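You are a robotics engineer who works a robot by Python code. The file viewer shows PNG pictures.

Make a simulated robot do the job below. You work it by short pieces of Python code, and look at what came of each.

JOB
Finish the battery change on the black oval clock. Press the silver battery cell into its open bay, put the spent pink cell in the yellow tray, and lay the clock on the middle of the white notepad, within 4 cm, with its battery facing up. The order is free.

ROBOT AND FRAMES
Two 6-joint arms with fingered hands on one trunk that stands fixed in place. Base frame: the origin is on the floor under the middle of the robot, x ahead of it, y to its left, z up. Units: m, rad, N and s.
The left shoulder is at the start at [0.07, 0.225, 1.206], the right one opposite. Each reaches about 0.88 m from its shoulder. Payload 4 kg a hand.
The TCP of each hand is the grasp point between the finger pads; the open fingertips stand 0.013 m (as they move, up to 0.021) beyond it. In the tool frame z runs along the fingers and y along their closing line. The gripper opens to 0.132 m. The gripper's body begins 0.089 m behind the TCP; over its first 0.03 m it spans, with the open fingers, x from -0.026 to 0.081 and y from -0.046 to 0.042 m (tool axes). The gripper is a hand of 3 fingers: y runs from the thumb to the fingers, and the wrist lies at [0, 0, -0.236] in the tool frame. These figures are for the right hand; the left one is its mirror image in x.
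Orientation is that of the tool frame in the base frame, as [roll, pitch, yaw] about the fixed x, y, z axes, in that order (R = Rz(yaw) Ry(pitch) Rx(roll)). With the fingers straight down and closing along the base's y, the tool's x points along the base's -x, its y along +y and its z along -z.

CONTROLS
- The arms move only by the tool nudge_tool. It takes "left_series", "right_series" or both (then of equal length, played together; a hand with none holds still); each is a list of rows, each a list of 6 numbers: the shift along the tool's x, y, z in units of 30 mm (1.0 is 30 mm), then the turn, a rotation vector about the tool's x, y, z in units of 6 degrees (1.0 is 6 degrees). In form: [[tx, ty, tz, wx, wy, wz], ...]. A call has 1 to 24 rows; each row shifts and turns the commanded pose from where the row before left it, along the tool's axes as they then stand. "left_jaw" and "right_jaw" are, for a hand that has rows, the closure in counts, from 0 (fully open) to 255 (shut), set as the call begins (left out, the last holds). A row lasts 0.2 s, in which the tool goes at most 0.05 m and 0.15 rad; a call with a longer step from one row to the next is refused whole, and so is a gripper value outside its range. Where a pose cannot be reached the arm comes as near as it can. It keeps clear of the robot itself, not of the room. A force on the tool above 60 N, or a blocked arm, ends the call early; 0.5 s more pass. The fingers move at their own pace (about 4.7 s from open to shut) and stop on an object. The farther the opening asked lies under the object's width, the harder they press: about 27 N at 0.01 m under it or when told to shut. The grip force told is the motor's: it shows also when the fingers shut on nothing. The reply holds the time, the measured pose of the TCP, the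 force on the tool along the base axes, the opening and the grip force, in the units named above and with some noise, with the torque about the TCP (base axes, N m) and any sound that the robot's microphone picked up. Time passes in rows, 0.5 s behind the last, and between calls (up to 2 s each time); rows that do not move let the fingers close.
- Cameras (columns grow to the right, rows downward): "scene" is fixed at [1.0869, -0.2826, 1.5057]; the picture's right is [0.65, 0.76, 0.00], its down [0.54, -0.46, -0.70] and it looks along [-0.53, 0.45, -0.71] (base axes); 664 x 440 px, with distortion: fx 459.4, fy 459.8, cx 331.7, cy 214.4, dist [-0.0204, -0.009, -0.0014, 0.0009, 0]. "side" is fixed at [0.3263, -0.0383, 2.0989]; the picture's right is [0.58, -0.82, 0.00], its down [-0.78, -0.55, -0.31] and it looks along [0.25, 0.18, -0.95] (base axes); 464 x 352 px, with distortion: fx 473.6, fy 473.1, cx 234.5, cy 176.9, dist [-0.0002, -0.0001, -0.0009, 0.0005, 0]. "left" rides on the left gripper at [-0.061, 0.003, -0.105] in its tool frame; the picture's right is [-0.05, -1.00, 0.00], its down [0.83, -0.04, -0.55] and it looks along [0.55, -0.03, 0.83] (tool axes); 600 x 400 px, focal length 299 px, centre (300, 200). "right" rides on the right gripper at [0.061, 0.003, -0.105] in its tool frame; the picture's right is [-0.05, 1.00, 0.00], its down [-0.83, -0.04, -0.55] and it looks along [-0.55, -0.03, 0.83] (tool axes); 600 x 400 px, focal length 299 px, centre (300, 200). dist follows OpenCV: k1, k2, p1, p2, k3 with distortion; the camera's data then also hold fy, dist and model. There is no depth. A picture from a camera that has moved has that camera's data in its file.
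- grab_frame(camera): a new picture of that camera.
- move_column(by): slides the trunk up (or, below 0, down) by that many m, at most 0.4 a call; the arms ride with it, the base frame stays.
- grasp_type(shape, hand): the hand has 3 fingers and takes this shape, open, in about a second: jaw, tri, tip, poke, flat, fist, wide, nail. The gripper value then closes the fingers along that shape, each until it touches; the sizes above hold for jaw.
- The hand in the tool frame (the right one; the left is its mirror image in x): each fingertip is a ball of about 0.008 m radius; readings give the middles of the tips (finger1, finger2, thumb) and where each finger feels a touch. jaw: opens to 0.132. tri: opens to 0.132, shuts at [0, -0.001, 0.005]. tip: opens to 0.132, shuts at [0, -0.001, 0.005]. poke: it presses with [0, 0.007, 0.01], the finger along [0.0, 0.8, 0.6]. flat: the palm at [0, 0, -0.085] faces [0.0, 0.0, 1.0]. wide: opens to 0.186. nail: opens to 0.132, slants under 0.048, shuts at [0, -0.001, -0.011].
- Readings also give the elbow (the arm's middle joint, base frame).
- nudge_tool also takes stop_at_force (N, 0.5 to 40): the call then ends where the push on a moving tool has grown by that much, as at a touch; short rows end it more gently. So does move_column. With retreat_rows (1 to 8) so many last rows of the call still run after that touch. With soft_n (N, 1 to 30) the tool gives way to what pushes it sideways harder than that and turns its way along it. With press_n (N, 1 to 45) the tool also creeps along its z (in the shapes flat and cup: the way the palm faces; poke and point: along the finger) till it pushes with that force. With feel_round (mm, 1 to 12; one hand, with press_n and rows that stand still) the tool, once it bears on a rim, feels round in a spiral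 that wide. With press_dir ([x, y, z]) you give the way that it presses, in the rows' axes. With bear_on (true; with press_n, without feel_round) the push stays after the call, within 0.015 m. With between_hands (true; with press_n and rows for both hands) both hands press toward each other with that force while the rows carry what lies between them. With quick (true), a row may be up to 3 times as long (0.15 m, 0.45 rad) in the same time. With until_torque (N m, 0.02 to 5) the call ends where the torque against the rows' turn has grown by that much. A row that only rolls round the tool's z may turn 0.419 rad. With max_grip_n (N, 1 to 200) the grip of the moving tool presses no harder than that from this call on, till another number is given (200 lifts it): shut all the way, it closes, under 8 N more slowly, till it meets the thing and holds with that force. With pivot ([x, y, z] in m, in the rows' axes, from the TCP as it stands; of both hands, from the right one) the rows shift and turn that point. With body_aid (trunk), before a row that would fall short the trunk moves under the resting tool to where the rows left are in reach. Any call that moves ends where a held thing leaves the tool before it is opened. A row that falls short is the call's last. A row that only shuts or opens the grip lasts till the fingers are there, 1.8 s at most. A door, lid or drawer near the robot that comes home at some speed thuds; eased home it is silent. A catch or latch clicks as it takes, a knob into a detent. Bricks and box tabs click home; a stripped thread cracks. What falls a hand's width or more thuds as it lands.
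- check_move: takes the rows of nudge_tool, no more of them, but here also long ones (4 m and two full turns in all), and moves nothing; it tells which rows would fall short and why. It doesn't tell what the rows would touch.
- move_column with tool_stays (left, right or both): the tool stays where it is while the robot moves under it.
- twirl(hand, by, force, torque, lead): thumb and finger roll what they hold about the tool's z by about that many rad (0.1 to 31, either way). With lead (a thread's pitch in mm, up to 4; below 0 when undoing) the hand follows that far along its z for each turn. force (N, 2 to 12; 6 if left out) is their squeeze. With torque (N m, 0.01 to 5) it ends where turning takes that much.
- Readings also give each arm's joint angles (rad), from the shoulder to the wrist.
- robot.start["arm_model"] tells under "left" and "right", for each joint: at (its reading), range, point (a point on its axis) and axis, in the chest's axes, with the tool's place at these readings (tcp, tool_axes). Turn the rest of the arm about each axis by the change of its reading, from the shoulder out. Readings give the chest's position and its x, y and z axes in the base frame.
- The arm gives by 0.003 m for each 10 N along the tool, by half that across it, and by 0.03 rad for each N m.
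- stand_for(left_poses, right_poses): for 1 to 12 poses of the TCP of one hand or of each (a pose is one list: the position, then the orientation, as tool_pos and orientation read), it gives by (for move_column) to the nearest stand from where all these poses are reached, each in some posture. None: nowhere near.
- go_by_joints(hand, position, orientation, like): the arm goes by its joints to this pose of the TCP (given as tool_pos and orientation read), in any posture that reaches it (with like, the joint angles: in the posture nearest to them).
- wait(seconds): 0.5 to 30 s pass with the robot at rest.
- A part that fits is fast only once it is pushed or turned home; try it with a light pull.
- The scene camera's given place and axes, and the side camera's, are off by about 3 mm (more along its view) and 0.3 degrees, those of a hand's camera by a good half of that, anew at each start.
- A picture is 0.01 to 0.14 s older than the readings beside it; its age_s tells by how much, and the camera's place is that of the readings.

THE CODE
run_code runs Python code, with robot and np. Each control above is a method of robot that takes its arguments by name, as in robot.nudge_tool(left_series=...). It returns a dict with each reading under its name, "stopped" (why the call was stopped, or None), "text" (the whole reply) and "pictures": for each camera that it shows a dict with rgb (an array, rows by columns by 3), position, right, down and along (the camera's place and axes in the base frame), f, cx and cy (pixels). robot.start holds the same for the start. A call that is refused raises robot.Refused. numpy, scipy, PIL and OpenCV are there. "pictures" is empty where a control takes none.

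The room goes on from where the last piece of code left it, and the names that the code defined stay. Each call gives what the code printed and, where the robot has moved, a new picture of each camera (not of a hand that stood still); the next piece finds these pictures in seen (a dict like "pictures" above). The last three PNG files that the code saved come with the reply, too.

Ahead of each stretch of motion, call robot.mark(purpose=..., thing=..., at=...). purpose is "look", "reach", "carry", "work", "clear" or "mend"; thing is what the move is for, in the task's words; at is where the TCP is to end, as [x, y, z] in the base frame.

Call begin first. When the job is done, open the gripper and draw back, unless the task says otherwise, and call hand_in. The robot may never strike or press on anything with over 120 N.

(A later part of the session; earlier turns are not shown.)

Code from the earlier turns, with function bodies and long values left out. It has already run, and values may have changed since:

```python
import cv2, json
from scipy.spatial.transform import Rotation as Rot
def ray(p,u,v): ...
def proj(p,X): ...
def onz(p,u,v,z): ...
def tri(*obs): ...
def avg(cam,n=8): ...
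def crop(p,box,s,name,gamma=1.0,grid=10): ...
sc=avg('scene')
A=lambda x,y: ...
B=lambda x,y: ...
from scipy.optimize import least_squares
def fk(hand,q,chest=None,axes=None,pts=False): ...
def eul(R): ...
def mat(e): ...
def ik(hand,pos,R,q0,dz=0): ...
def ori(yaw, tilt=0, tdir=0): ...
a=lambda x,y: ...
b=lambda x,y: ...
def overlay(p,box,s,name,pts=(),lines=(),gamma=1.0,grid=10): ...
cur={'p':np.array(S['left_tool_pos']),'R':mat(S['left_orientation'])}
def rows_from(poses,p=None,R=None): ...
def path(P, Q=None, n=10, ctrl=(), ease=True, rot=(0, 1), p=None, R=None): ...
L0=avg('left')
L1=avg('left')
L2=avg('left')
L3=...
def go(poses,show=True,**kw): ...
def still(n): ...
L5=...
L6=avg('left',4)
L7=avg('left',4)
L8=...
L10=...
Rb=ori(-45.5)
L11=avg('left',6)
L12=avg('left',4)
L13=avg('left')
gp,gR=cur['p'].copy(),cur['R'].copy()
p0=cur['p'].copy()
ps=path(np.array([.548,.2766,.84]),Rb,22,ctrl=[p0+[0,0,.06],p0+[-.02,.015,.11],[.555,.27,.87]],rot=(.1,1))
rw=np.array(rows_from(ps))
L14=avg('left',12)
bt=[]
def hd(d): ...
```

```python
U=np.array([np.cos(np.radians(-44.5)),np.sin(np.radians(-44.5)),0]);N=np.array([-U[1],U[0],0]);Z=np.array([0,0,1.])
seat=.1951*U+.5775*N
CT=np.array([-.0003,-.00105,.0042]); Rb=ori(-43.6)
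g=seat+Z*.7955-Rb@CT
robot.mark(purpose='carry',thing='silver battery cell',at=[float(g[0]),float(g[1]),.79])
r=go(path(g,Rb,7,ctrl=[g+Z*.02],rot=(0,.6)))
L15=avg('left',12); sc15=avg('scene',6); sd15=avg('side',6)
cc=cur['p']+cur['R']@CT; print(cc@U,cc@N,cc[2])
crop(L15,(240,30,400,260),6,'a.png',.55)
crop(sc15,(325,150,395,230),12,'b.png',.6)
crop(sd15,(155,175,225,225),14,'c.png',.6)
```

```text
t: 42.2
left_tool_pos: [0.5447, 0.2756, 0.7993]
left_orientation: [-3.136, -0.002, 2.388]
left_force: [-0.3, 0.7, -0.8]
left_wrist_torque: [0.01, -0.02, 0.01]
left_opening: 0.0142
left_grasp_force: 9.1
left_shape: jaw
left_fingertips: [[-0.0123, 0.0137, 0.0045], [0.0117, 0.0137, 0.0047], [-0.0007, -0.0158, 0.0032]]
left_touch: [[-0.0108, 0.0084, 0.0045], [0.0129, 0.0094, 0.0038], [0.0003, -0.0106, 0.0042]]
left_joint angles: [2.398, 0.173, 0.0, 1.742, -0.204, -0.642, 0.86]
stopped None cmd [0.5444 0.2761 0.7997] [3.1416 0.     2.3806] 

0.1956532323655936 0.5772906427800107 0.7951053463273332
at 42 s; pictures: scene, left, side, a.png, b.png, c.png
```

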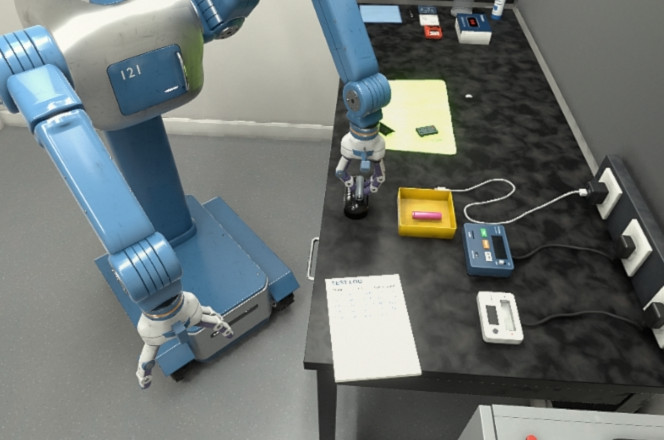

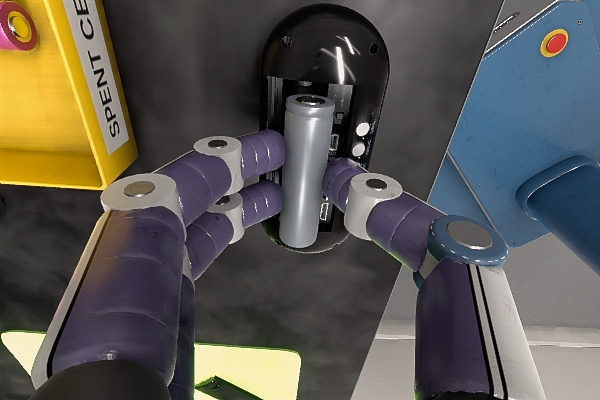

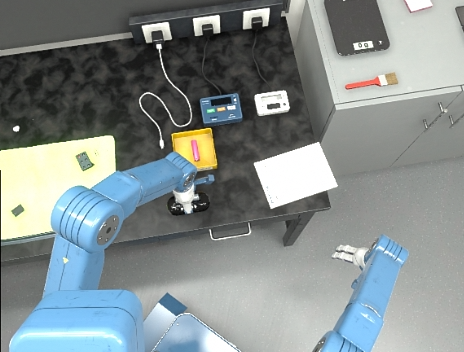

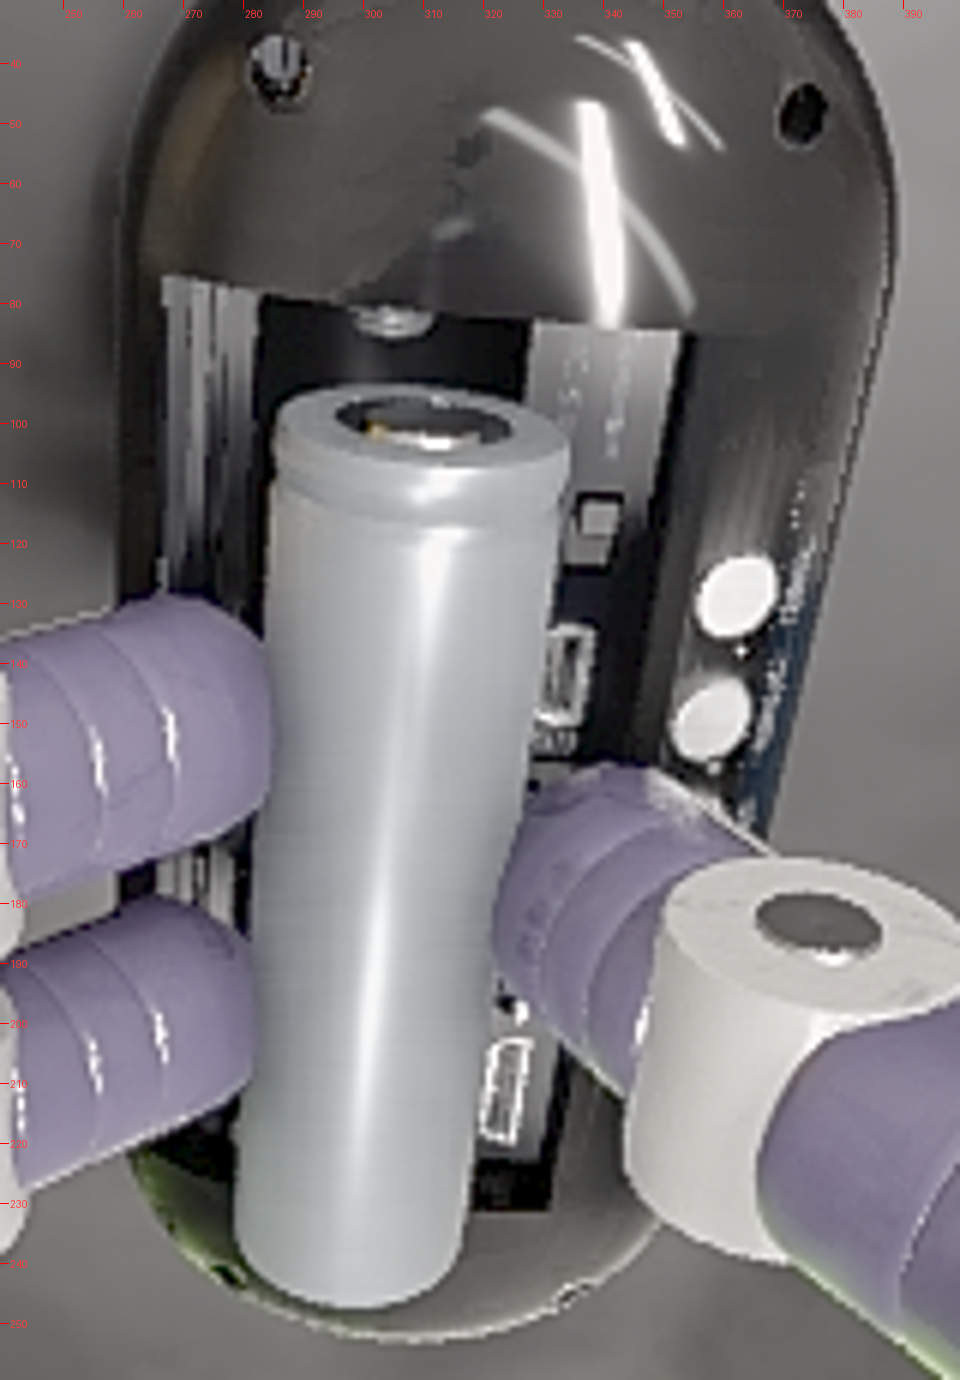

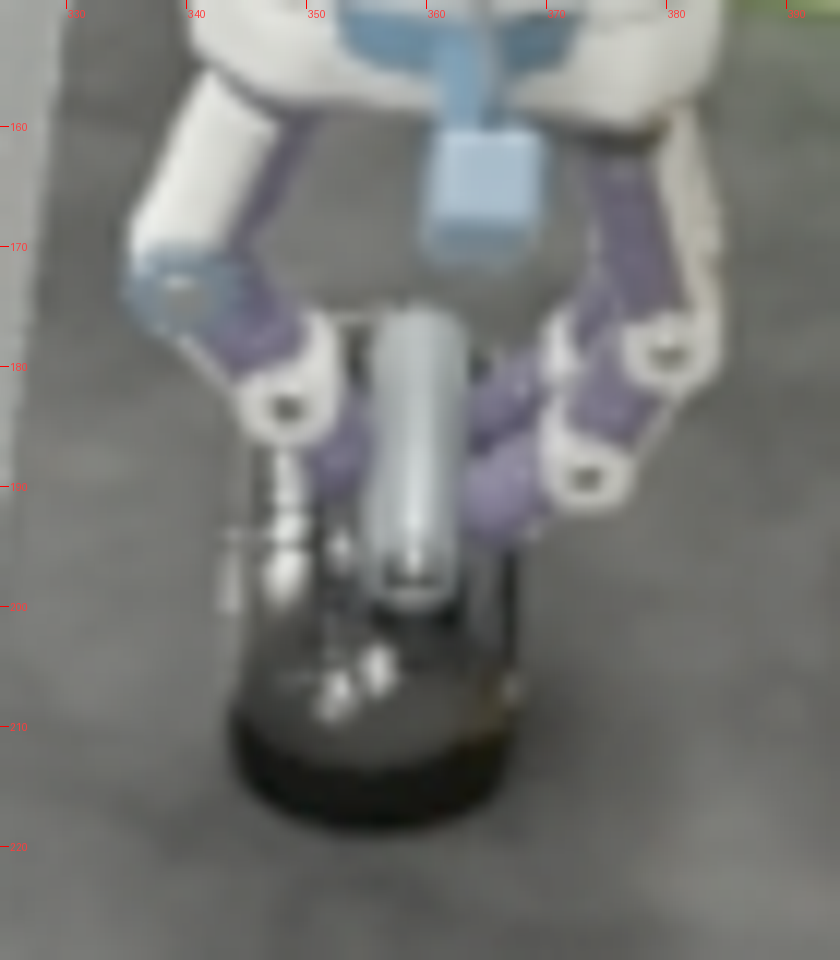

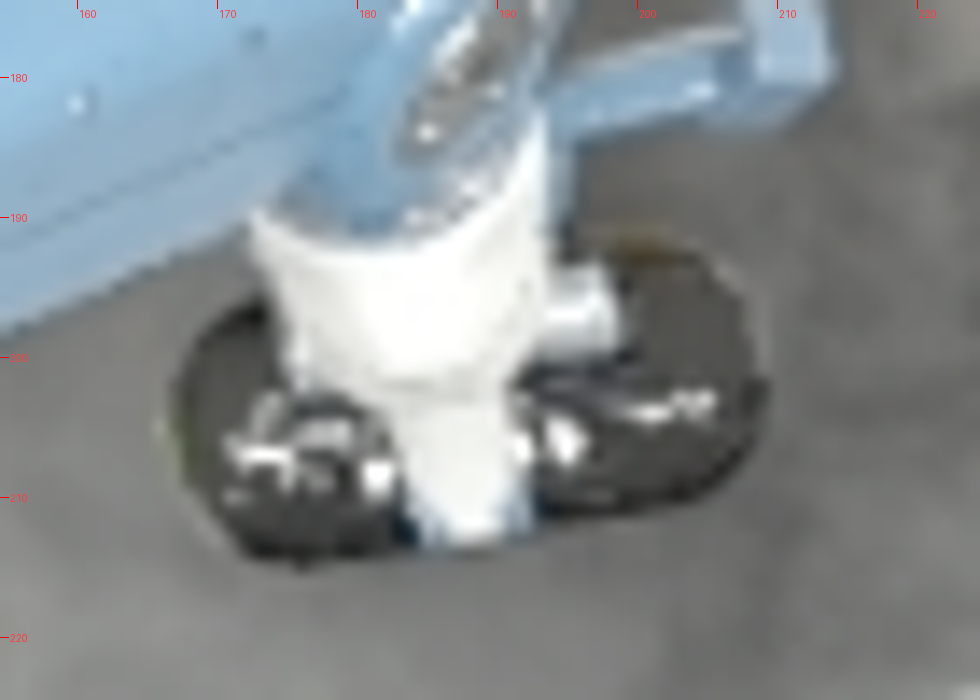

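```python
def un(X): return np.array([X@U,X@N,X[2]])
for n,uv,z in [('wall near',(310,80.5),.782),('contact tip',(305,85.6),.772),('trough L',(282.6,80),.7755),('trough R',(327.8,84),.7755),('trough L2',(278.5,180),.7755),('far wall foot',(322,222.7),.7755),('far wall top',(325,231.2),.782),('panel edge near',(352.5,85),.7755),('panel edge far',(329,222),.7755),('btn1',(362.3,129),.7805),('btn2',(358,149.5),.7805),
  ('side L',(259,80),.762),('side R',(389,70),.762),('cell near',(309.8,107.3),cc[2]+.009),('cell far',(298,247.3),cc[2]+.009)]:
    print(n,un(onz(L15,*uv,z)))
print(tri((L15,362.3,129),(L14,352.7,105)))
print(un(onz(L15,325,3,.755)),un(onz(L14,322,8,.755)))
```

```text
wall near [0.2316 0.5766 0.782 ]
contact tip [0.2274 0.578  0.772 ]
trough L [0.2297 0.5874 0.7755]
trough R [0.2295 0.5688 0.7755]
trough L2 [0.1826 0.5874 0.7755]
far wall foot [0.1575 0.5628 0.7755]
far wall top [0.157  0.5616 0.782 ]
panel edge near [0.2298 0.5586 0.7755]
panel edge far [0.1582 0.5591 0.7755]
btn1 [0.2133 0.5522 0.7805]
btn2 [0.2037 0.5524 0.7805]
side L [0.226  0.5985 0.762 ]
side R [0.2345 0.541  0.762 ]
cell near [0.2278 0.5771 0.8041]
cell far [0.1649 0.5765 0.8041]
(array([0.5369, 0.2447, 0.7752]), [1.6738200070663234e-05, 1.6738200070534468e-05])
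[0.257  0.5718 0.755 ] [0.256  0.5702 0.755 ]
at 42 s; pictures: none, as the robot has not moved
```

```python
p0=cur['p']-.0013*U+.0010*N; Rb2=ori(-43.65)
robot.mark(purpose='carry',thing='silver battery cell',at=[float(p0[0]),float(p0[1]),.789])
ps=[(p0-Z*d,Rb2) for d in np.r_[.0025,.005,np.arange(.0062,.02,.0012)]]
r=go(ps,stop_at_force=2.5)
L16=avg('left',8); sc16=avg('scene',6)
cc=cur['p']+cur['R']@CT; print(un(cc))
crop(L16,(240,30,400,270),5,'a.png',.55)
crop(sc16,(325,150,395,230),12,'b.png',.6)
```

```text
t: 43.4
left_tool_pos: [0.5436, 0.2766, 0.7955]
left_orientation: [3.139, -0.001, 2.376]
left_force: [1.0, 0.1, -0.1]
left_wrist_torque: [-0.04, 0.05, -0.02]
left_opening: 0.0142
left_grasp_force: 9.4
left_shape: jaw
left_fingertips: [[-0.0123, 0.0137, 0.0045], [0.0117, 0.0137, 0.0047], [-0.0007, -0.0158, 0.0032]]
left_touch: [[-0.0117, 0.0077, 0.0051], [0.0127, 0.0092, 0.0045], [0.0001, -0.0086, 0.0044]]
left_joint angles: [2.391, 0.178, 0.0, 1.749, -0.22, -0.627, 0.862]
stopped in row 4 (left hand): the force on the tool changed by as much as was asked; the commanded pose now lies on the row's line, as far along as the tool got
stopped stopped in row 4 (left hand): the force on the tool changed by as much as was asked; the commanded pose now lies on the row's line, as far along as the tool got cmd [0.5445 0.2772 0.7799] [3.1416 0.     2.3798] 

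[0.1942 0.5773 0.7913]
at 43 s; pictures: scene, left, side, a.png, b.png
```

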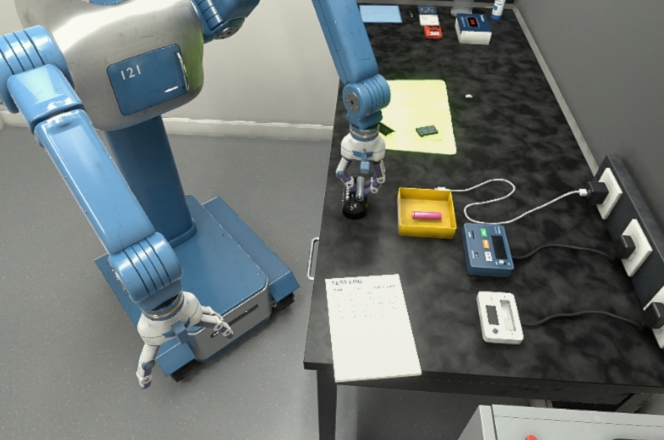

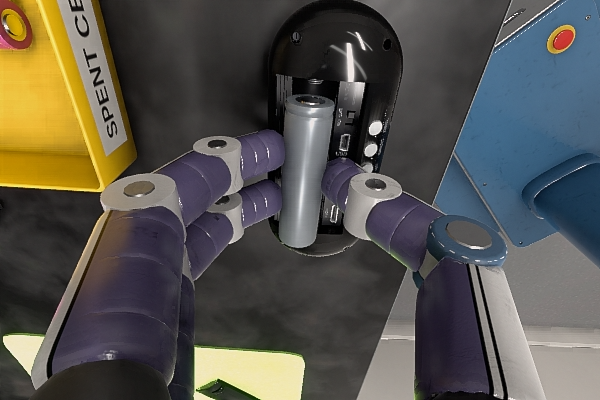

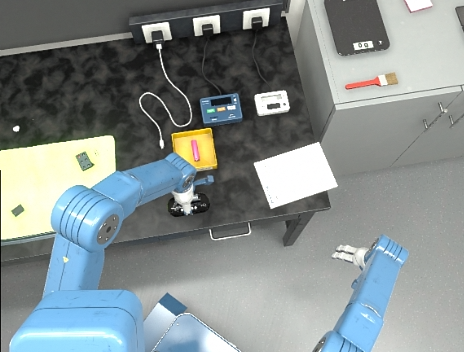

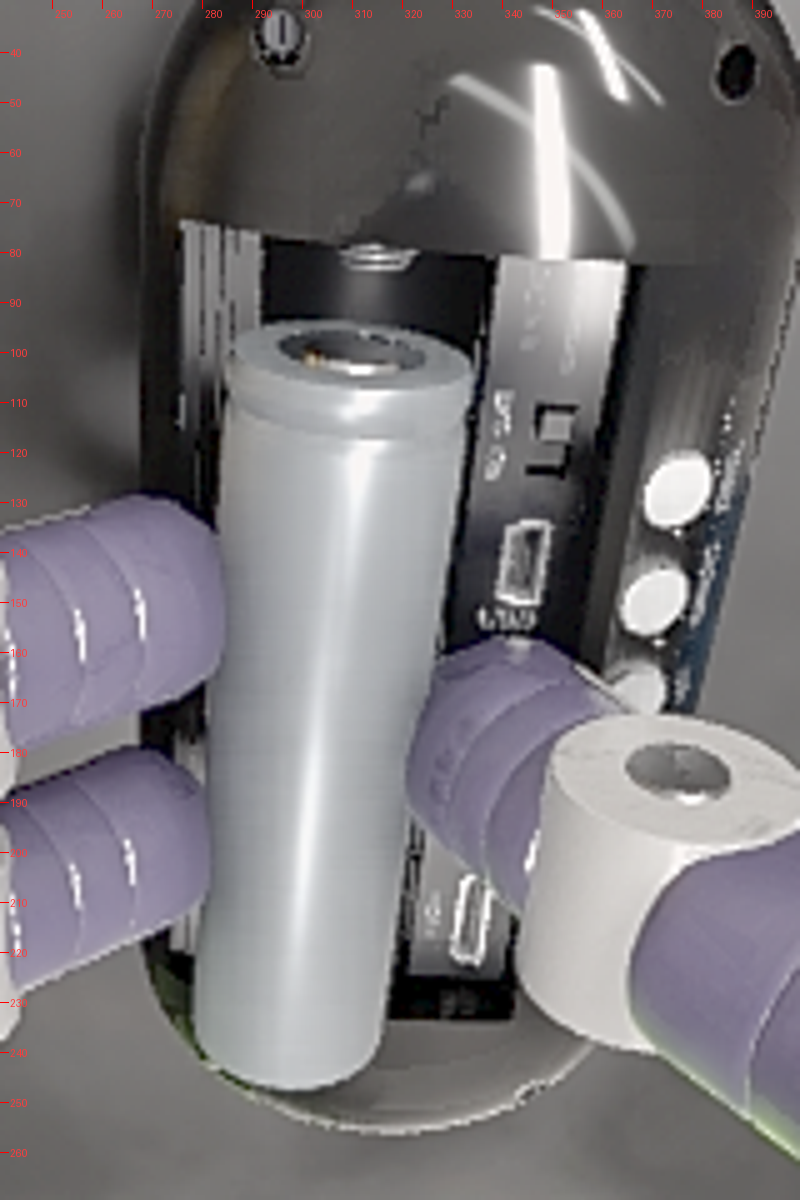

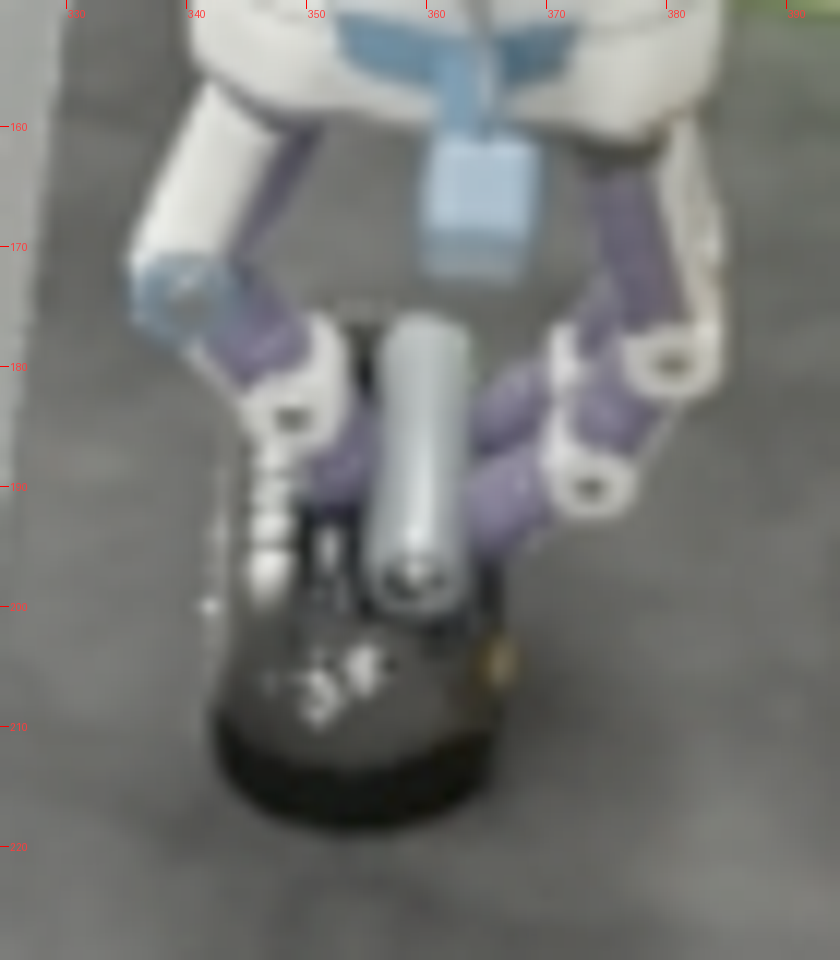

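```python
F=[('screw1',(286,41.8),(295.7,37.5),.7776),('screw2',(373.5,48.5),(386.7,44),.7776),('bay outer',(266.5,75.5),(275.3,73.5),.7768),('trough R',(327.8,83),(338.8,80.5),.7755),('btn1',(362.3,129),(375.3,127.5),.7805),('btn2',(358,149.5),(370.5,149.3),.7805),('switch',(339.3,115.8),(350.3,114.3),.7755),('hd',(323.7,211.3),(333.5,213.5),.7755),('far corner',(331,231),(342,233.3),.782),('side L',(259,80),(267.7,80),.755)]
for n,a_,b_,z in F:
    A_,B_=un(onz(L15,*a_,z)),un(onz(L16,*b_,z));print(n,A_,B_,B_-A_)
r=robot.wait(seconds=0.5);print(r['text'])
crop(L16,(250,0,420,270),5,'a.png',.45)
crop(L8,(0,10,130,170),7,'b.png',0.4,10)
crop(L6,(180,330,340,400),7,'c.png',0.4,10)
```

```text
screw1 [0.2438 0.5867 0.7776] [0.2431 0.5828 0.7776] [-0.0007 -0.0038  0.    ]
screw2 [0.244  0.5533 0.7776] [0.2431 0.5495 0.7776] [-0.0009 -0.0038  0.    ]
bay outer [0.2312 0.5939 0.7768] [0.2302 0.5901 0.7768] [-0.001  -0.0038  0.    ]
trough R [0.2299 0.5689 0.7755] [0.2289 0.565  0.7755] [-0.0009 -0.0039  0.    ]
btn1 [0.2133 0.5522 0.7805] [0.2125 0.5481 0.7805] [-0.0007 -0.0042  0.    ]
btn2 [0.2037 0.5524 0.7805] [0.2028 0.5482 0.7805] [-0.001  -0.0042  0.    ]
switch [0.2167 0.5621 0.7755] [0.2158 0.5583 0.7755] [-0.0009 -0.0038  0.    ]
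hd [0.1652 0.5628 0.7755] [0.1639 0.5589 0.7755] [-0.0013 -0.0039  0.    ]
far corner [0.1573 0.5585 0.782 ] [0.1563 0.5542 0.782 ] [-0.001  -0.0043  0.    ]
side L [0.2245 0.5992 0.755 ] [0.2229 0.595  0.755 ] [-0.0016 -0.0042  0.    ]
t: 44.0
left_tool_pos: [0.5437, 0.2767, 0.7954]
left_orientation: [3.139, -0.001, 2.376]
left_force: [-0.8, 0.0, -0.6]
left_mean force: [0.2, 0.21, -0.33]
left_wrist_torque: [0.01, -0.03, 0.01]
left_opening: 0.0142
left_grasp_force: 8.7
left_shape: jaw
left_fingertips: [[-0.0123, 0.0137, 0.0045], [0.0117, 0.0137, 0.0047], [-0.0007, -0.0158, 0.0032]]
left_touch: [[-0.011, 0.0077, 0.0043], [0.0123, 0.0087, 0.0048], [0.0004, -0.0093, 0.0047]]
left_joint angles: [2.391, 0.178, 0.0, 1.749, -0.22, -0.627, 0.862]
left_elbow: [0.3061, 0.2814, 1.2792]
right_tool_pos: [0.6587, -0.2256, 0.7986]
right_orientation: [3.141, -0.003, -3.14]
right_force: [-0.2, -0.2, -0.7]
right_mean force: [0.11, 0.09, 0.05]
right_wrist_torque: [-0.01, 0.03, 0.02]
right_opening: 0.1316
right_grasp_force: 0.0
right_shape: jaw
right_fingertips: [[0.0121, 0.0739, 0.0042], [-0.0123, 0.0744, 0.0047], [0.0007, -0.0747, 0.0034]]
right_joint angles: [2.11, 0.0, 0.0, 1.15, 0.0, -0.944, -1.571]
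right_elbow: [0.3612, -0.2264, 1.207]
trunk travel left (down, up): [-0.599, 0.241]
chest position: [0.02, 0.0006, 1.0652]
chest axes: [[0.9998, 0.0, -0.0193], [0.0, 1.0, 0.0], [0.0193, 0.0, 0.9998]]
at 44 s; pictures: scene, side, a.png, b.png, c.png
```

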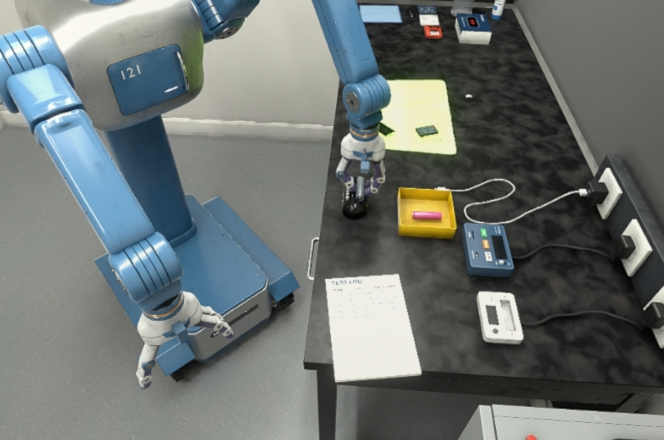

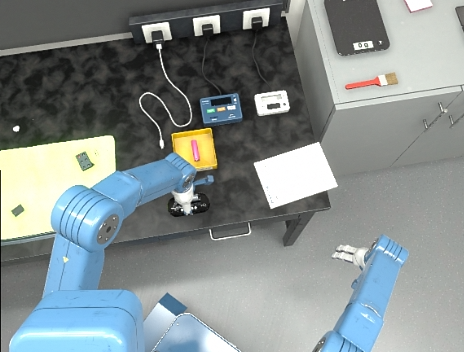

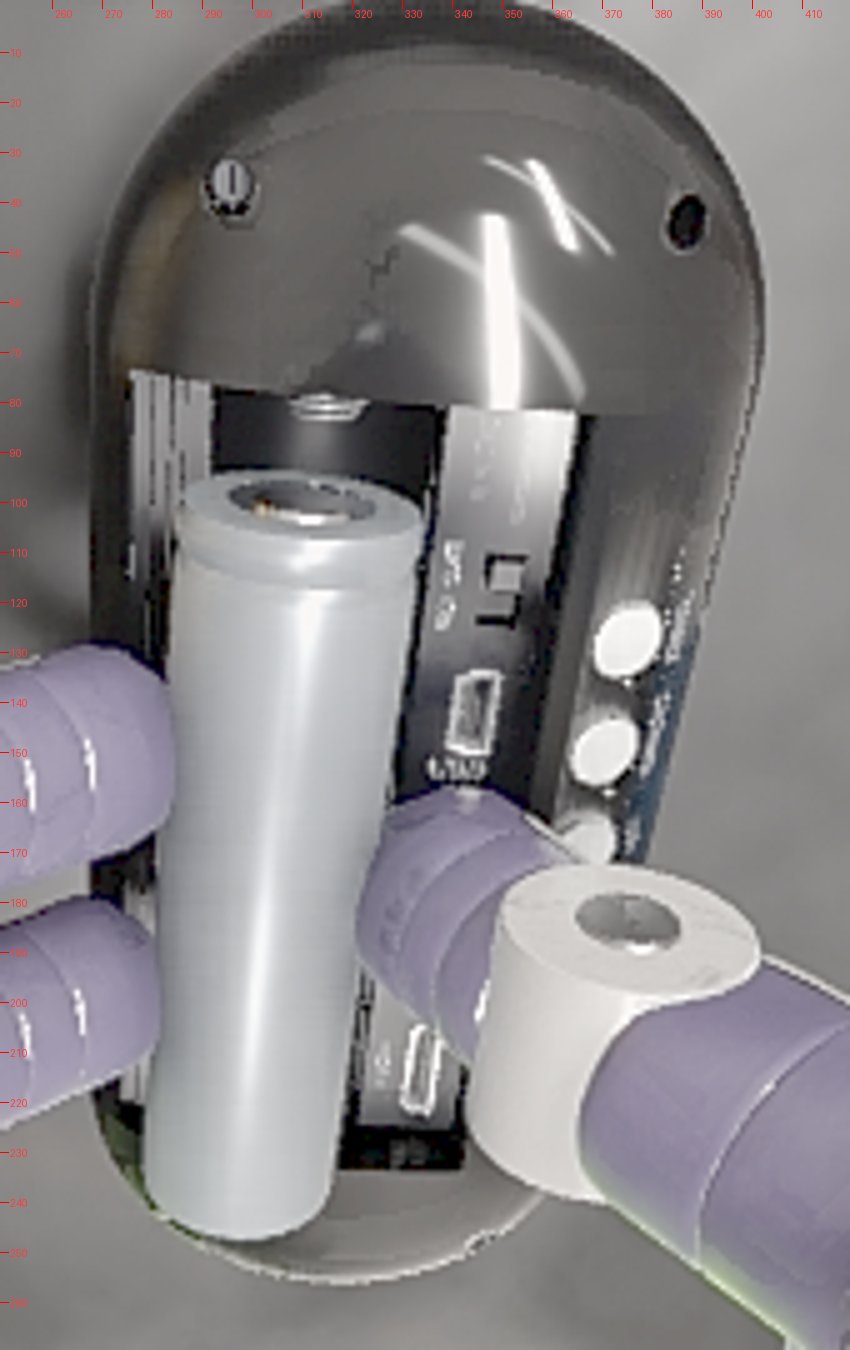

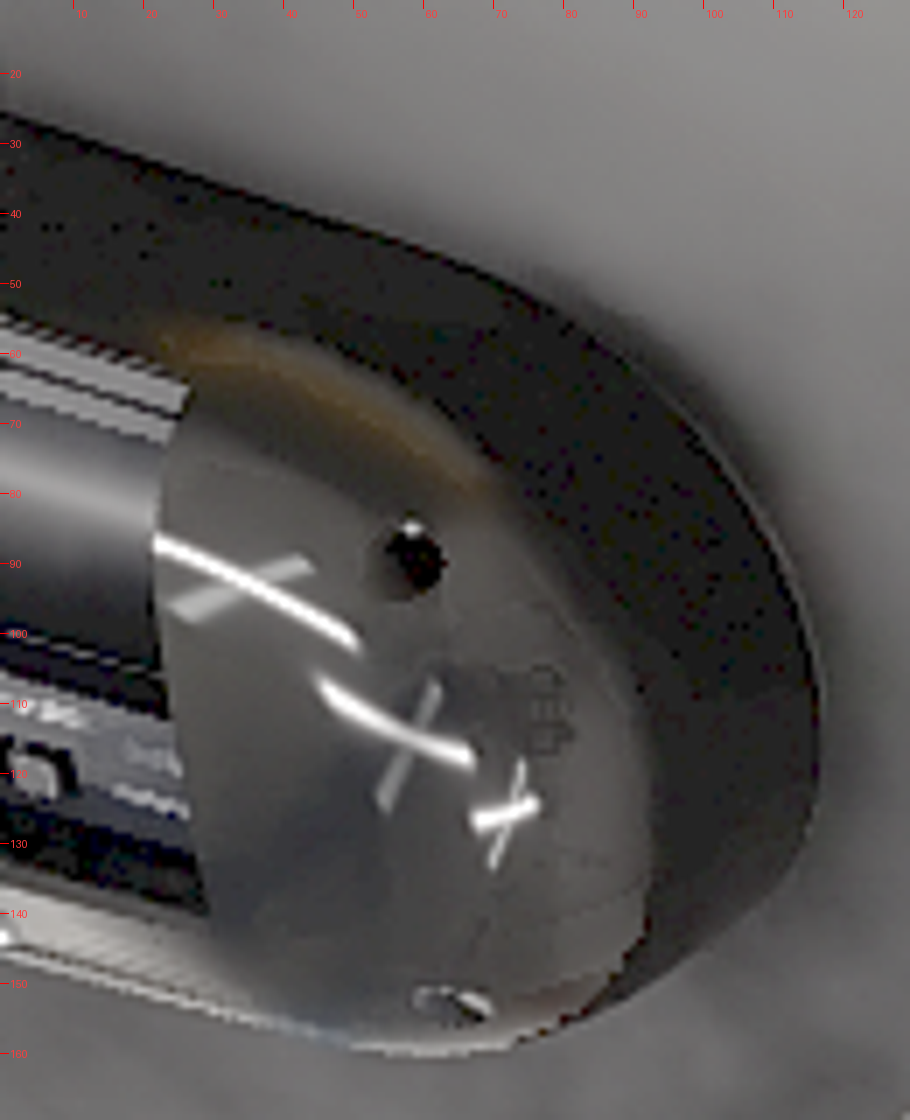

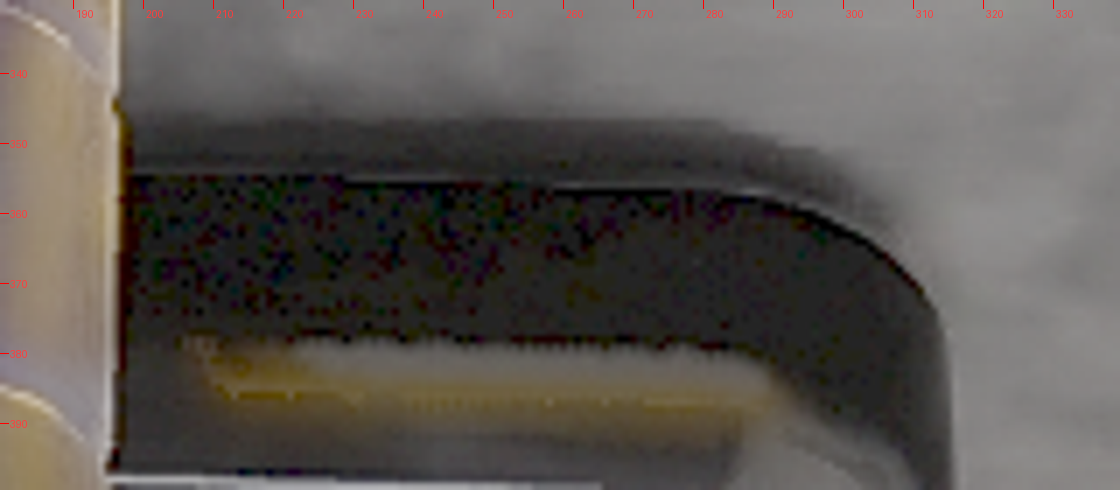

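```python
FR=dict(L0=L0,L1=L1,L2=L2,L3=L3,L5=L5,L6=L6,L7=L7,L8=L8,L10=L10,L11=L11,L12=L12,L14=L14,L15=L15,L16=L16)
def corr(p,x):
    q=dict(p);M=np.stack([p['right'],p['down'],p['along']],1)
    u_,_,vt=np.linalg.svd(M);M=u_@vt
    q['position']=p['position']+M@x[:3];M2=M@Rot.from_rotvec(x[3:]).as_matrix()
    q['right'],q['down'],q['along']=M2.T;return q
sift=cv2.SIFT_create(contrastThreshold=0.015)
KP={}
for k,p in FR.items():
    g_=cv2.cvtColor((255*(p['rgb']/255.)**.7).astype(np.uint8),cv2.COLOR_RGB2GRAY)
    m=np.full(g_.shape,255,np.uint8)
    cv2.fillPoly(m,[np.array([(0,400),(0,200),(60,120),(290,120),(290,230),(205,280),(205,400)]),np.array([(310,150),(510,150),(575,260),(575,400),(405,400),(405,290),(310,220)])],0)
    if k in('L5','L6','L14','L15','L16'): m[80:255,270:340]=0
    if k=='L16': m[:260,255:410]=0
    KP[k]=sift.detectAndCompute(g_,m)
bf=cv2.BFMatcher();M_=[];ks=list(FR)
for i,a_ in enumerate(ks):
    for b_ in ks[i+1:]:
        if np.linalg.norm(FR[a_]['position']-FR[b_]['position'])<.025: continue
        n=0
        for m1,m2 in bf.knnMatch(KP[a_][1],KP[b_][1],k=2):
            if m1.distance<.7*m2.distance:
                ua=np.array(KP[a_][0][m1.queryIdx].pt)-.25;ub=np.array(KP[b_][0][m1.trainIdx].pt)-.25
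                X,e=tri((FR[a_],*ua),(FR[b_],*ub))
                if -.1<X[2]<.82:
                    er=np.linalg.norm(proj(FR[a_],X)[0]-ua)
                    if er<4: M_.append((a_,ua,b_,ub));n+=1
        if n: print(a_,b_,n,end='; ')
def rays(p,uv):
    r_=np.outer((uv[:,0]-p['cx'])/p['f'],p['right'])+np.outer((uv[:,1]-p['cy'])/p['f'],p['down'])+p['along'];return r_/np.linalg.norm(r_,axis=1)[:,None]
G={}
for a_,ua,b_,ub in M_: G.setdefault((a_,b_),[]).append(np.r_[ua,ub])
def res(x):
    C={k:corr(p,x) for k,p in FR.items()};out=[]
    for (a_,b_),v in G.items():
        v=np.array(v);ra=rays(C[a_],v[:,:2]);rb=rays(C[b_],v[:,2:]);t=C[b_]['position']-C[a_]['position'];t/=np.linalg.norm(t)
        e=np.einsum('ij,ij->i',np.cross(t,ra),rb)/np.sqrt((np.cross(t,ra)**2).sum(1)+(np.cross(t,rb)**2).sum(1))*299
        out.append(e/.6/np.sqrt(max(1,len(v)/6)))
    return np.r_[np.concatenate(out),x[:3]/.002,x[3:]/.003]
s=least_squares(res,np.zeros(6),loss='soft_l1',x_scale=.001);XC=s.x
print('\n',XC,np.sqrt(np.diag(np.linalg.inv(s.jac.T@s.jac))),np.median(abs(res(np.zeros(6)))),np.median(abs(s.fun)))
C={k:corr(p,XC) for k,p in FR.items()}
for n,o in [('btn1',[('L14',352.7,105),('L15',362.3,129),('L7',255.3,368.3)]),('screw',[('L8',58.5,90),('L5',297.3,326.5),('L14',290.7,37.5)]),('outer',[('L8',26,65),('L5',280.7,318.5),('L14',277.3,65.8)]),('inner',[('L8',29.5,140.5),('L5',278.7,355),('L14',346.5,70)]),('switch',[('L7',260,355),('L14',334.5,95.5),('L8',4.5,120)]),('contact',[('L7',276,335.5),('L14',306,71)]),('pad2',[('L8',440.5,34.5),('L5',527,235.5)])]:
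    X,e=tri(*[(C[k],u,v) for k,u,v in o]);print(n,X,un(X),np.array(e))
```

```text
L0 L1 12; L0 L14 3; L1 L2 1; L1 L14 2; L1 L15 1; L1 L16 2; L2 L3 10; L3 L6 2; L5 L6 10; L5 L8 1; L5 L10 1; L5 L12 1; L5 L15 1; L6 L7 11; L7 L8 1; L7 L10 1; L7 L12 1; L7 L14 3; L8 L10 22; L8 L12 15; L8 L14 1; L10 L11 23; L11 L12 32; L14 L15 26; L14 L16 16; 
 [-0.0016 -0.0011  0.0001  0.0031  0.0034  0.0086] [0.0007 0.0012 0.0018 0.0019 0.0023 0.0022] 0.43288273131704313 0.4671393908385078
btn1 [0.539  0.2446 0.7774] [0.213  0.5523 0.7774] [0.0004 0.0005 0.0008]
screw [0.5852 0.2474 0.7761] [0.244  0.5867 0.7761] [0.0007 0.0012 0.001 ]
outer [0.5807 0.2614 0.7751] [0.231  0.5935 0.7751] [0.0005 0.001  0.0008]
inner [0.5556 0.2365 0.7796] [0.2305 0.5581 0.7796] [0.0005 0.0009 0.001 ]
switch [0.5483 0.2495 0.7734] [0.2162 0.5623 0.7734] [0.0006 0.001  0.0004]
contact [0.5677 0.2526 0.7679] [0.2279 0.5781 0.7679] [0.0005 0.0005]
pad2 [0.7539 0.1875 0.7557] [0.4062 0.6622 0.7557] [0.0002 0.0002]
at 44 s; pictures: none, as the robot has not moved
```

```python
def onN(p,u,v,n):
    o,r_=ray(p,u,v);return un(o+r_*(n-o@N)/(r_@N))
for nm,p,obs in [('L5',L5,[(255,288,.5988),(255,316,.5937),(265,354.3,.5585),(260,338,.5688)]),('L7',L7,[(250,295.5,.5988),(250,326,.5937),(265,364,.5585),(260,348,.5688)]),('L6',L6,[(250,354.5,.5988),(250,393,.5937)]),('L8',L8,[(10,28.5,.5988),(10,58,.5937),(20,138,.5585),(15,110.5,.5688)])]:
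    print(nm,[round(onN(p,*o)[2],4) for o in obs])
p0=cur['p'].copy();Rk=cur['R'].copy()
robot.mark(purpose='carry',thing='silver battery cell',at=[float(x) for x in p0-N*.003])
r=go([(p0-N*.00075*i,Rk) for i in range(1,5)],stop_at_force=2)
L17=avg('left',8)
cc=cur['p']+cur['R']@CT; print(un(cc))
crop(L17,(250,0,420,270),5,'a.png',.45)
```

```text
L5 [np.float64(0.7536), np.float64(0.7771), np.float64(0.7826), np.float64(0.7762)]
L7 [np.float64(0.7508), np.float64(0.7758), np.float64(0.7808), np.float64(0.7748)]
L6 [np.float64(0.7517), np.float64(0.773)]
L8 [np.float64(0.7556), np.float64(0.7776), np.float64(0.7836), np.float64(0.7774)]
t: 45.0
left_tool_pos: [0.5425, 0.2762, 0.795]
left_orientation: [3.137, -0.001, 2.376]
left_force: [0.1, 0.2, 0.9]
left_wrist_torque: [-0.03, -0.03, 0.01]
left_opening: 0.0142
left_grasp_force: 8.9
left_shape: jaw
left_fingertips: [[-0.0123, 0.0137, 0.0045], [0.0117, 0.0137, 0.0047], [-0.0007, -0.0158, 0.0032]]
left_touch: [[-0.0118, 0.0079, 0.0056], [0.0112, 0.0085, 0.0052], [0.0, -0.0094, 0.0047]]
left_joint angles: [2.395, 0.173, 0.0, 1.756, -0.216, -0.62, 0.864]
stopped None cmd [0.5415 0.2745 0.7955] [ 3.139 -0.001  2.376] 

[0.1937 0.5762 0.7908]
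at 45 s; pictures: scene, side, a.png
```

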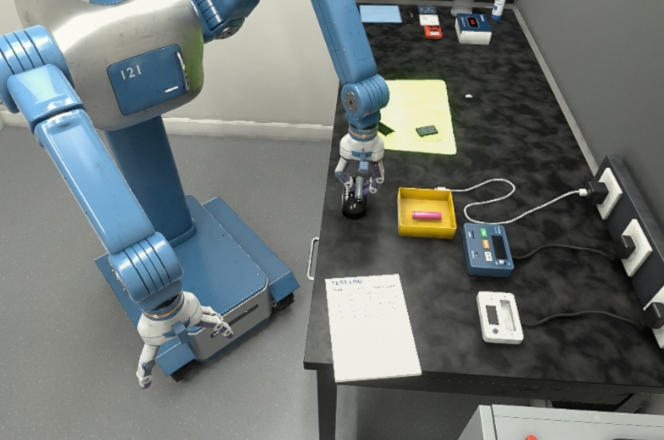

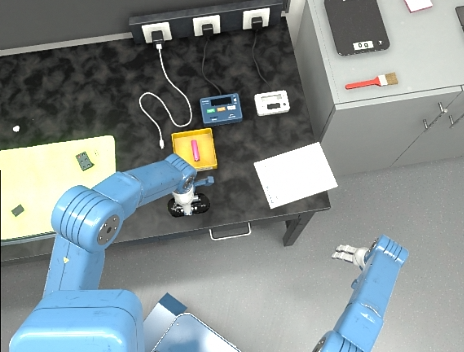

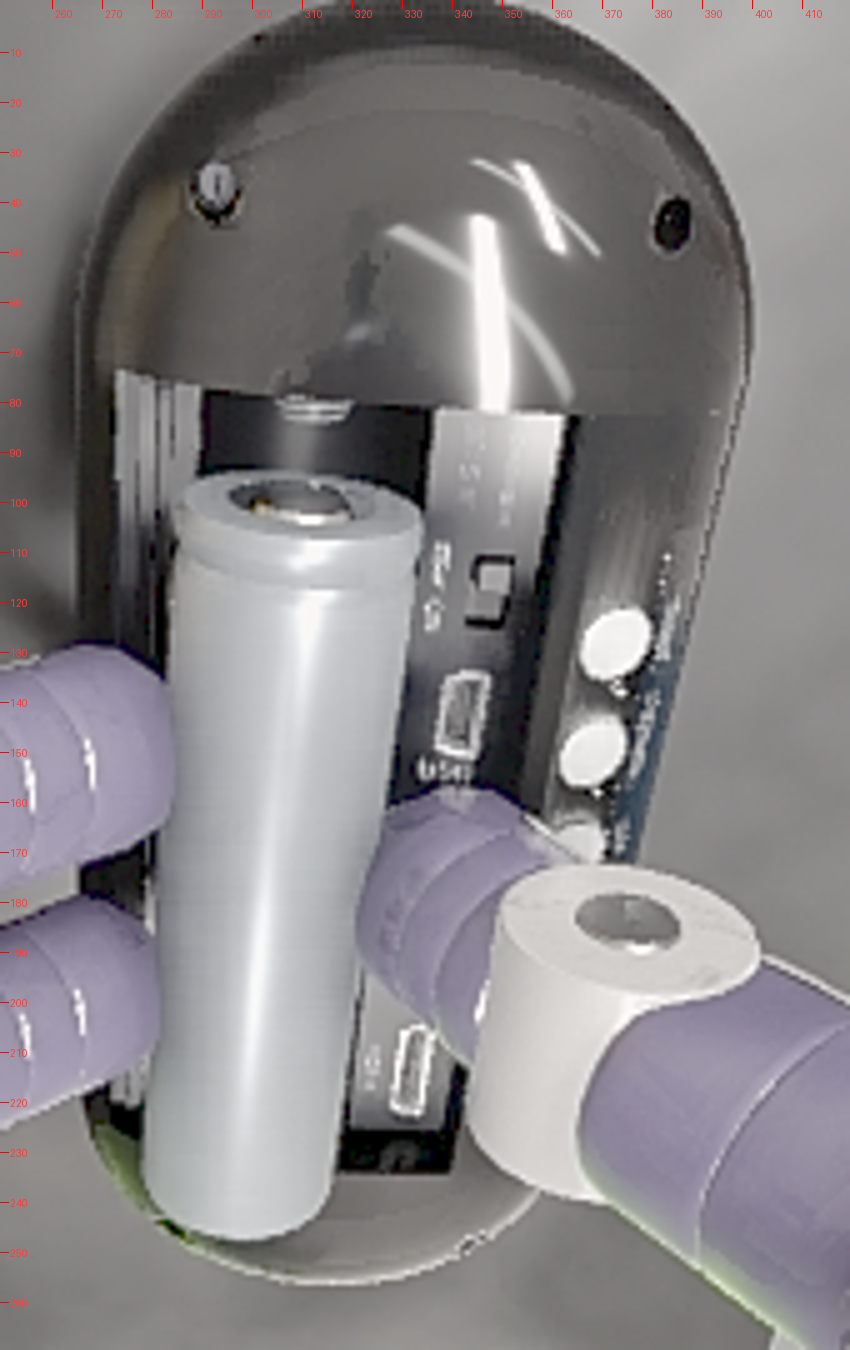

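```python
p0=cur['p'].copy();Rk=cur['R'].copy();d=-N*.0019+U*.0003+Z*.0004
r=go([(p0+d/2,Rk),(p0+d,Rk),(p0+d,Rk),(p0+d,Rk)],stop_at_force=2)
L18=avg('left',8)
cc=cur['p']+cur['R']@CT; print(un(cc))
R_=cur['R'];ends=[cur['p']+R_@np.array(t) for t in [(-.0317,-.0016,.0043),(.0312,-.0005,.0041)]]
def rect(z): return [[*(e+N*s_*.009)[:2],z] for e,s_ in [(ends[0],1),(ends[0],-1),(ends[1],-1),(ends[1],1),(ends[0],1)]]
overlay(L18,(250,40,400,270),6,'a.png',lines=[rect(.7755)],gamma=.45)
```

```text
t: 46.0
left_tool_pos: [0.5407, 0.2748, 0.7966]
left_orientation: [3.139, -0.001, 2.376]
left_force: [0.5, 0.7, -0.7]
left_mean force: [-0.22, 0.37, -0.11]
left_wrist_torque: [-0.04, 0.01, 0.04]
left_opening: 0.0142
left_grasp_force: 8.6
left_shape: jaw
left_fingertips: [[-0.0123, 0.0137, 0.0045], [0.0117, 0.0137, 0.0047], [-0.0007, -0.0158, 0.0032]]
left_touch: [[-0.011, 0.0079, 0.0048], [0.0112, 0.009, 0.0051], [-0.0001, -0.0102, 0.0047]]
left_joint angles: [2.398, 0.169, 0.0, 1.763, -0.213, -0.62, 0.864]
stopped None cmd [0.5414 0.2746 0.7954] [ 3.137 -0.001  2.376] 

[0.1934 0.5739 0.7924]
at 46 s; pictures: scene, side, a.png
```

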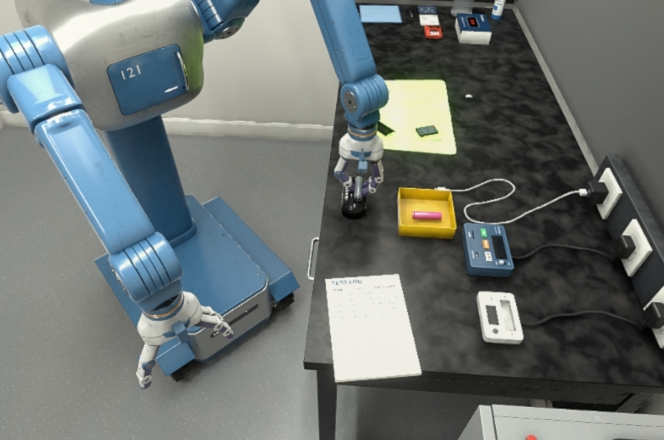

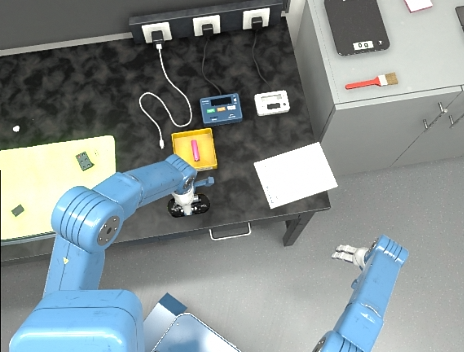

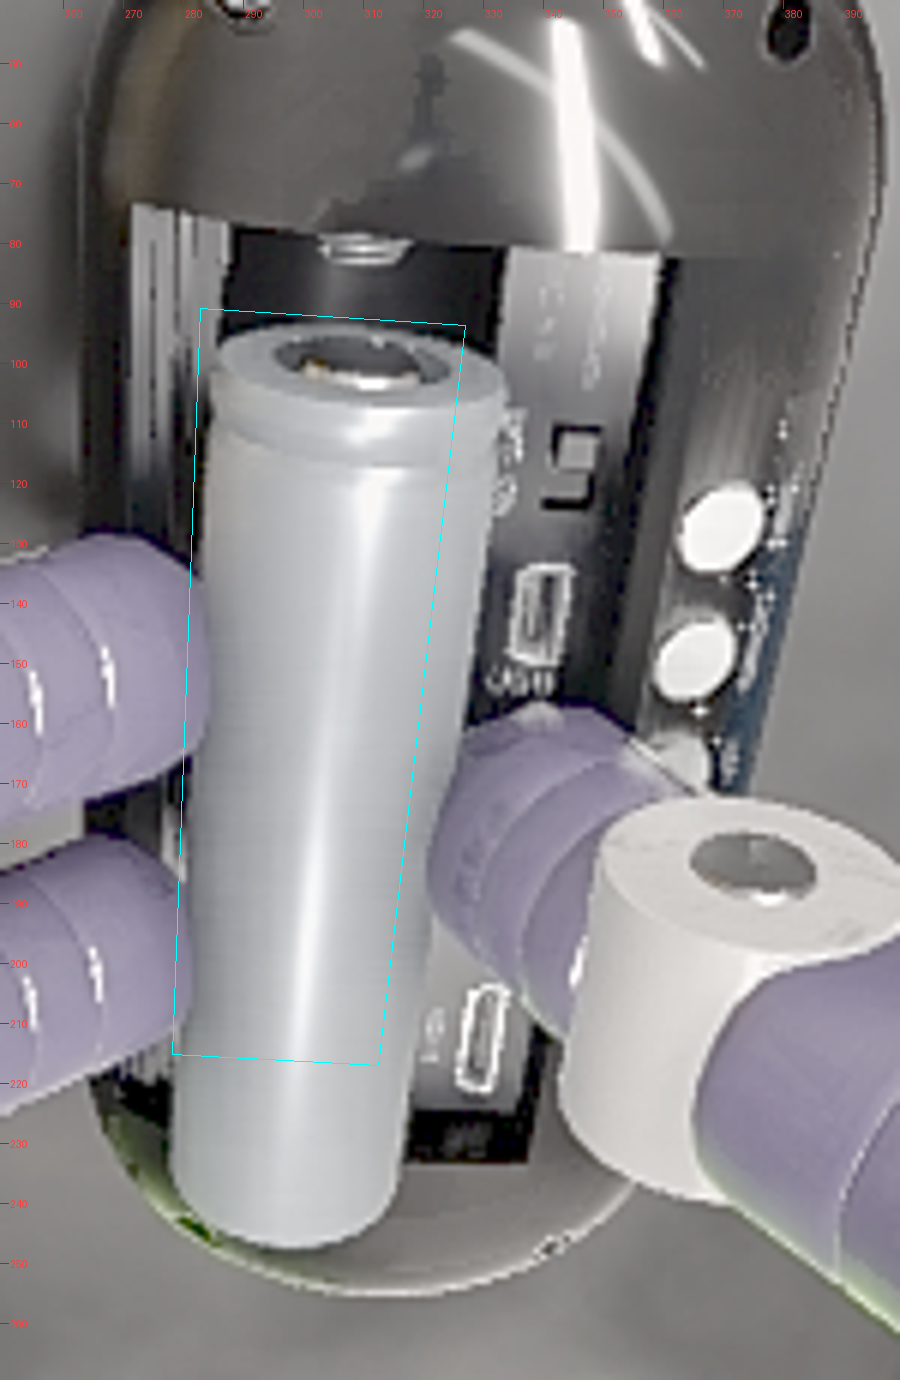

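```python
def shift(a,b,box):
    x0,y0,x1,y1=box
    ga=((cv2.cvtColor(a['rgb'],cv2.COLOR_RGB2GRAY)/255.)**.6).astype(np.float32);gb=((cv2.cvtColor(b['rgb'],cv2.COLOR_RGB2GRAY)/255.)**.6).astype(np.float32)
    T=ga[y0:y1,x0:x1];m=cv2.matchTemplate(gb,T,cv2.TM_CCOEFF_NORMED)
    w=20;ya,xa=max(0,y0-w),max(0,x0-w);sub=m[ya:y0+w,xa:x0+w];j,i=np.unravel_index(sub.argmax(),sub.shape)
    W=np.array([[1,0,xa+i],[0,1,ya+j]],np.float32)
    cc_,W=cv2.findTransformECC(T,gb,W,cv2.MOTION_TRANSLATION,(3,100,1e-6),None,1)
    return np.array([W[0,2]-x0,W[1,2]-y0])
sc18=avg('scene',8)
print('scene clock 0->15',shift(sc,sc15,(338,210,372,224)),'15->16',shift(sc15,sc16,(338,210,372,224)),'16->18',shift(sc16,sc18,(338,210,372,224)))
for nm,a_,b_ in [('16-17',L16,L17),('17-18',L17,L18)]:
    for n,box,z in [('clock',(362,116,386,160),.78),('traycorner',(115,140,150,175),.752),('mat',(280,340,315,375),.752)]:
        s_=shift(a_,b_,box);c_=np.array([(box[0]+box[2])/2,(box[1]+box[3])/2])
        print(nm,n,s_,un(onz(b_,*(c_+s_),z))-un(onz(a_,*c_,z)))
for p in [L15,L16,L17,L18]: print(un(p['position']),un(p['along']),un(p['right']))
print(un(onz(L18,309.8,107.3,cc[2]+.009)),un(onz(L18,298,247.3,cc[2]+.009)),un(onz(L18,287.3,79,.7755)),un(onz(L18,333.3,82,.7755)),un(onz(L18,310,83.5,.771)),un(onz(L18,325,224.3,.7755)))
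```

```text
scene clock 0->15 [0.2615 0.1252] 15->16 [-1.4044 -0.0951] 16->18 [-0.7932 -0.0031]
16-17 clock [-2.3483  0.3773] [ 0.0014 -0.0005  0.    ]
16-17 traycorner [-4.6753  0.4654] [0.0011 0.0009 0.    ]
16-17 mat [-2.3572  0.4957] [0.0017 0.0005 0.    ]
17-18 clock [-2.7018 -0.482 ] [-0.0003 -0.0018  0.    ]
17-18 traycorner [-2.9169  0.0903] [-0.0007 -0.0005  0.    ]
17-18 mat [-1.8824 -0.8004] [-0.0008 -0.001   0.    ]
[0.257  0.5831 0.9042] [-0.5527 -0.0465 -0.832 ] [ 0.075  -0.9972  0.006 ]
[0.2543 0.5817 0.9004] [-0.5538 -0.0333 -0.832 ] [ 0.0631 -0.998  -0.0021]
[0.2555 0.58   0.9   ] [-0.5529 -0.0324 -0.8326] [ 0.0638 -0.9979 -0.0036]
[0.2555 0.5773 0.9011] [-0.5529 -0.0326 -0.8326] [ 0.0638 -0.998  -0.0034]
[0.2264 0.5725 0.8014] [0.1639 0.5727 0.8014] [0.2294 0.5811 0.7755] [0.2295 0.5628 0.7755] [0.2273 0.5718 0.771 ] [0.1574 0.5581 0.7755]
at 46 s; pictures: none, as the robot has not moved
```

```python
p0=cur['p'].copy();Rk=cur['R'].copy()
robot.mark(purpose='clear',thing='silver battery cell',at=[float(x) for x in p0+Z*.012])
r=go([(p0+Z*d,Rk) for d in [.0018,.0034,.006,.012]],left_jaw=205)
L19=avg('left',8);sc19=avg('scene',8);sd19=avg('side',8)
crop(L19,(240,0,420,270),5,'a.png',.5)
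crop(sc19,(325,150,395,230),12,'b.png',.6)
crop(sd19,(155,175,225,225),14,'c.png',.6)
```

```text
t: 47.2
left_tool_pos: [0.5413, 0.2742, 0.8067]
left_orientation: [3.137, -0.001, 2.376]
left_force: [0.8, -0.4, 0.3]
left_wrist_torque: [0.02, 0.03, 0.01]
left_opening: 0.0239
left_grasp_force: 0.0
left_shape: jaw
left_fingertips: [[-0.0119, 0.0208, 0.0065], [0.0123, 0.0211, 0.0048], [-0.0004, -0.0217, 0.0053]]
left_joint angles: [2.426, 0.169, 0.0, 1.765, -0.213, -0.642, 0.864]
stopped None cmd [0.5407 0.2748 0.8086] [ 3.139 -0.001  2.376]
at 47 s; pictures: scene, left, side, a.png, b.png, c.png
```

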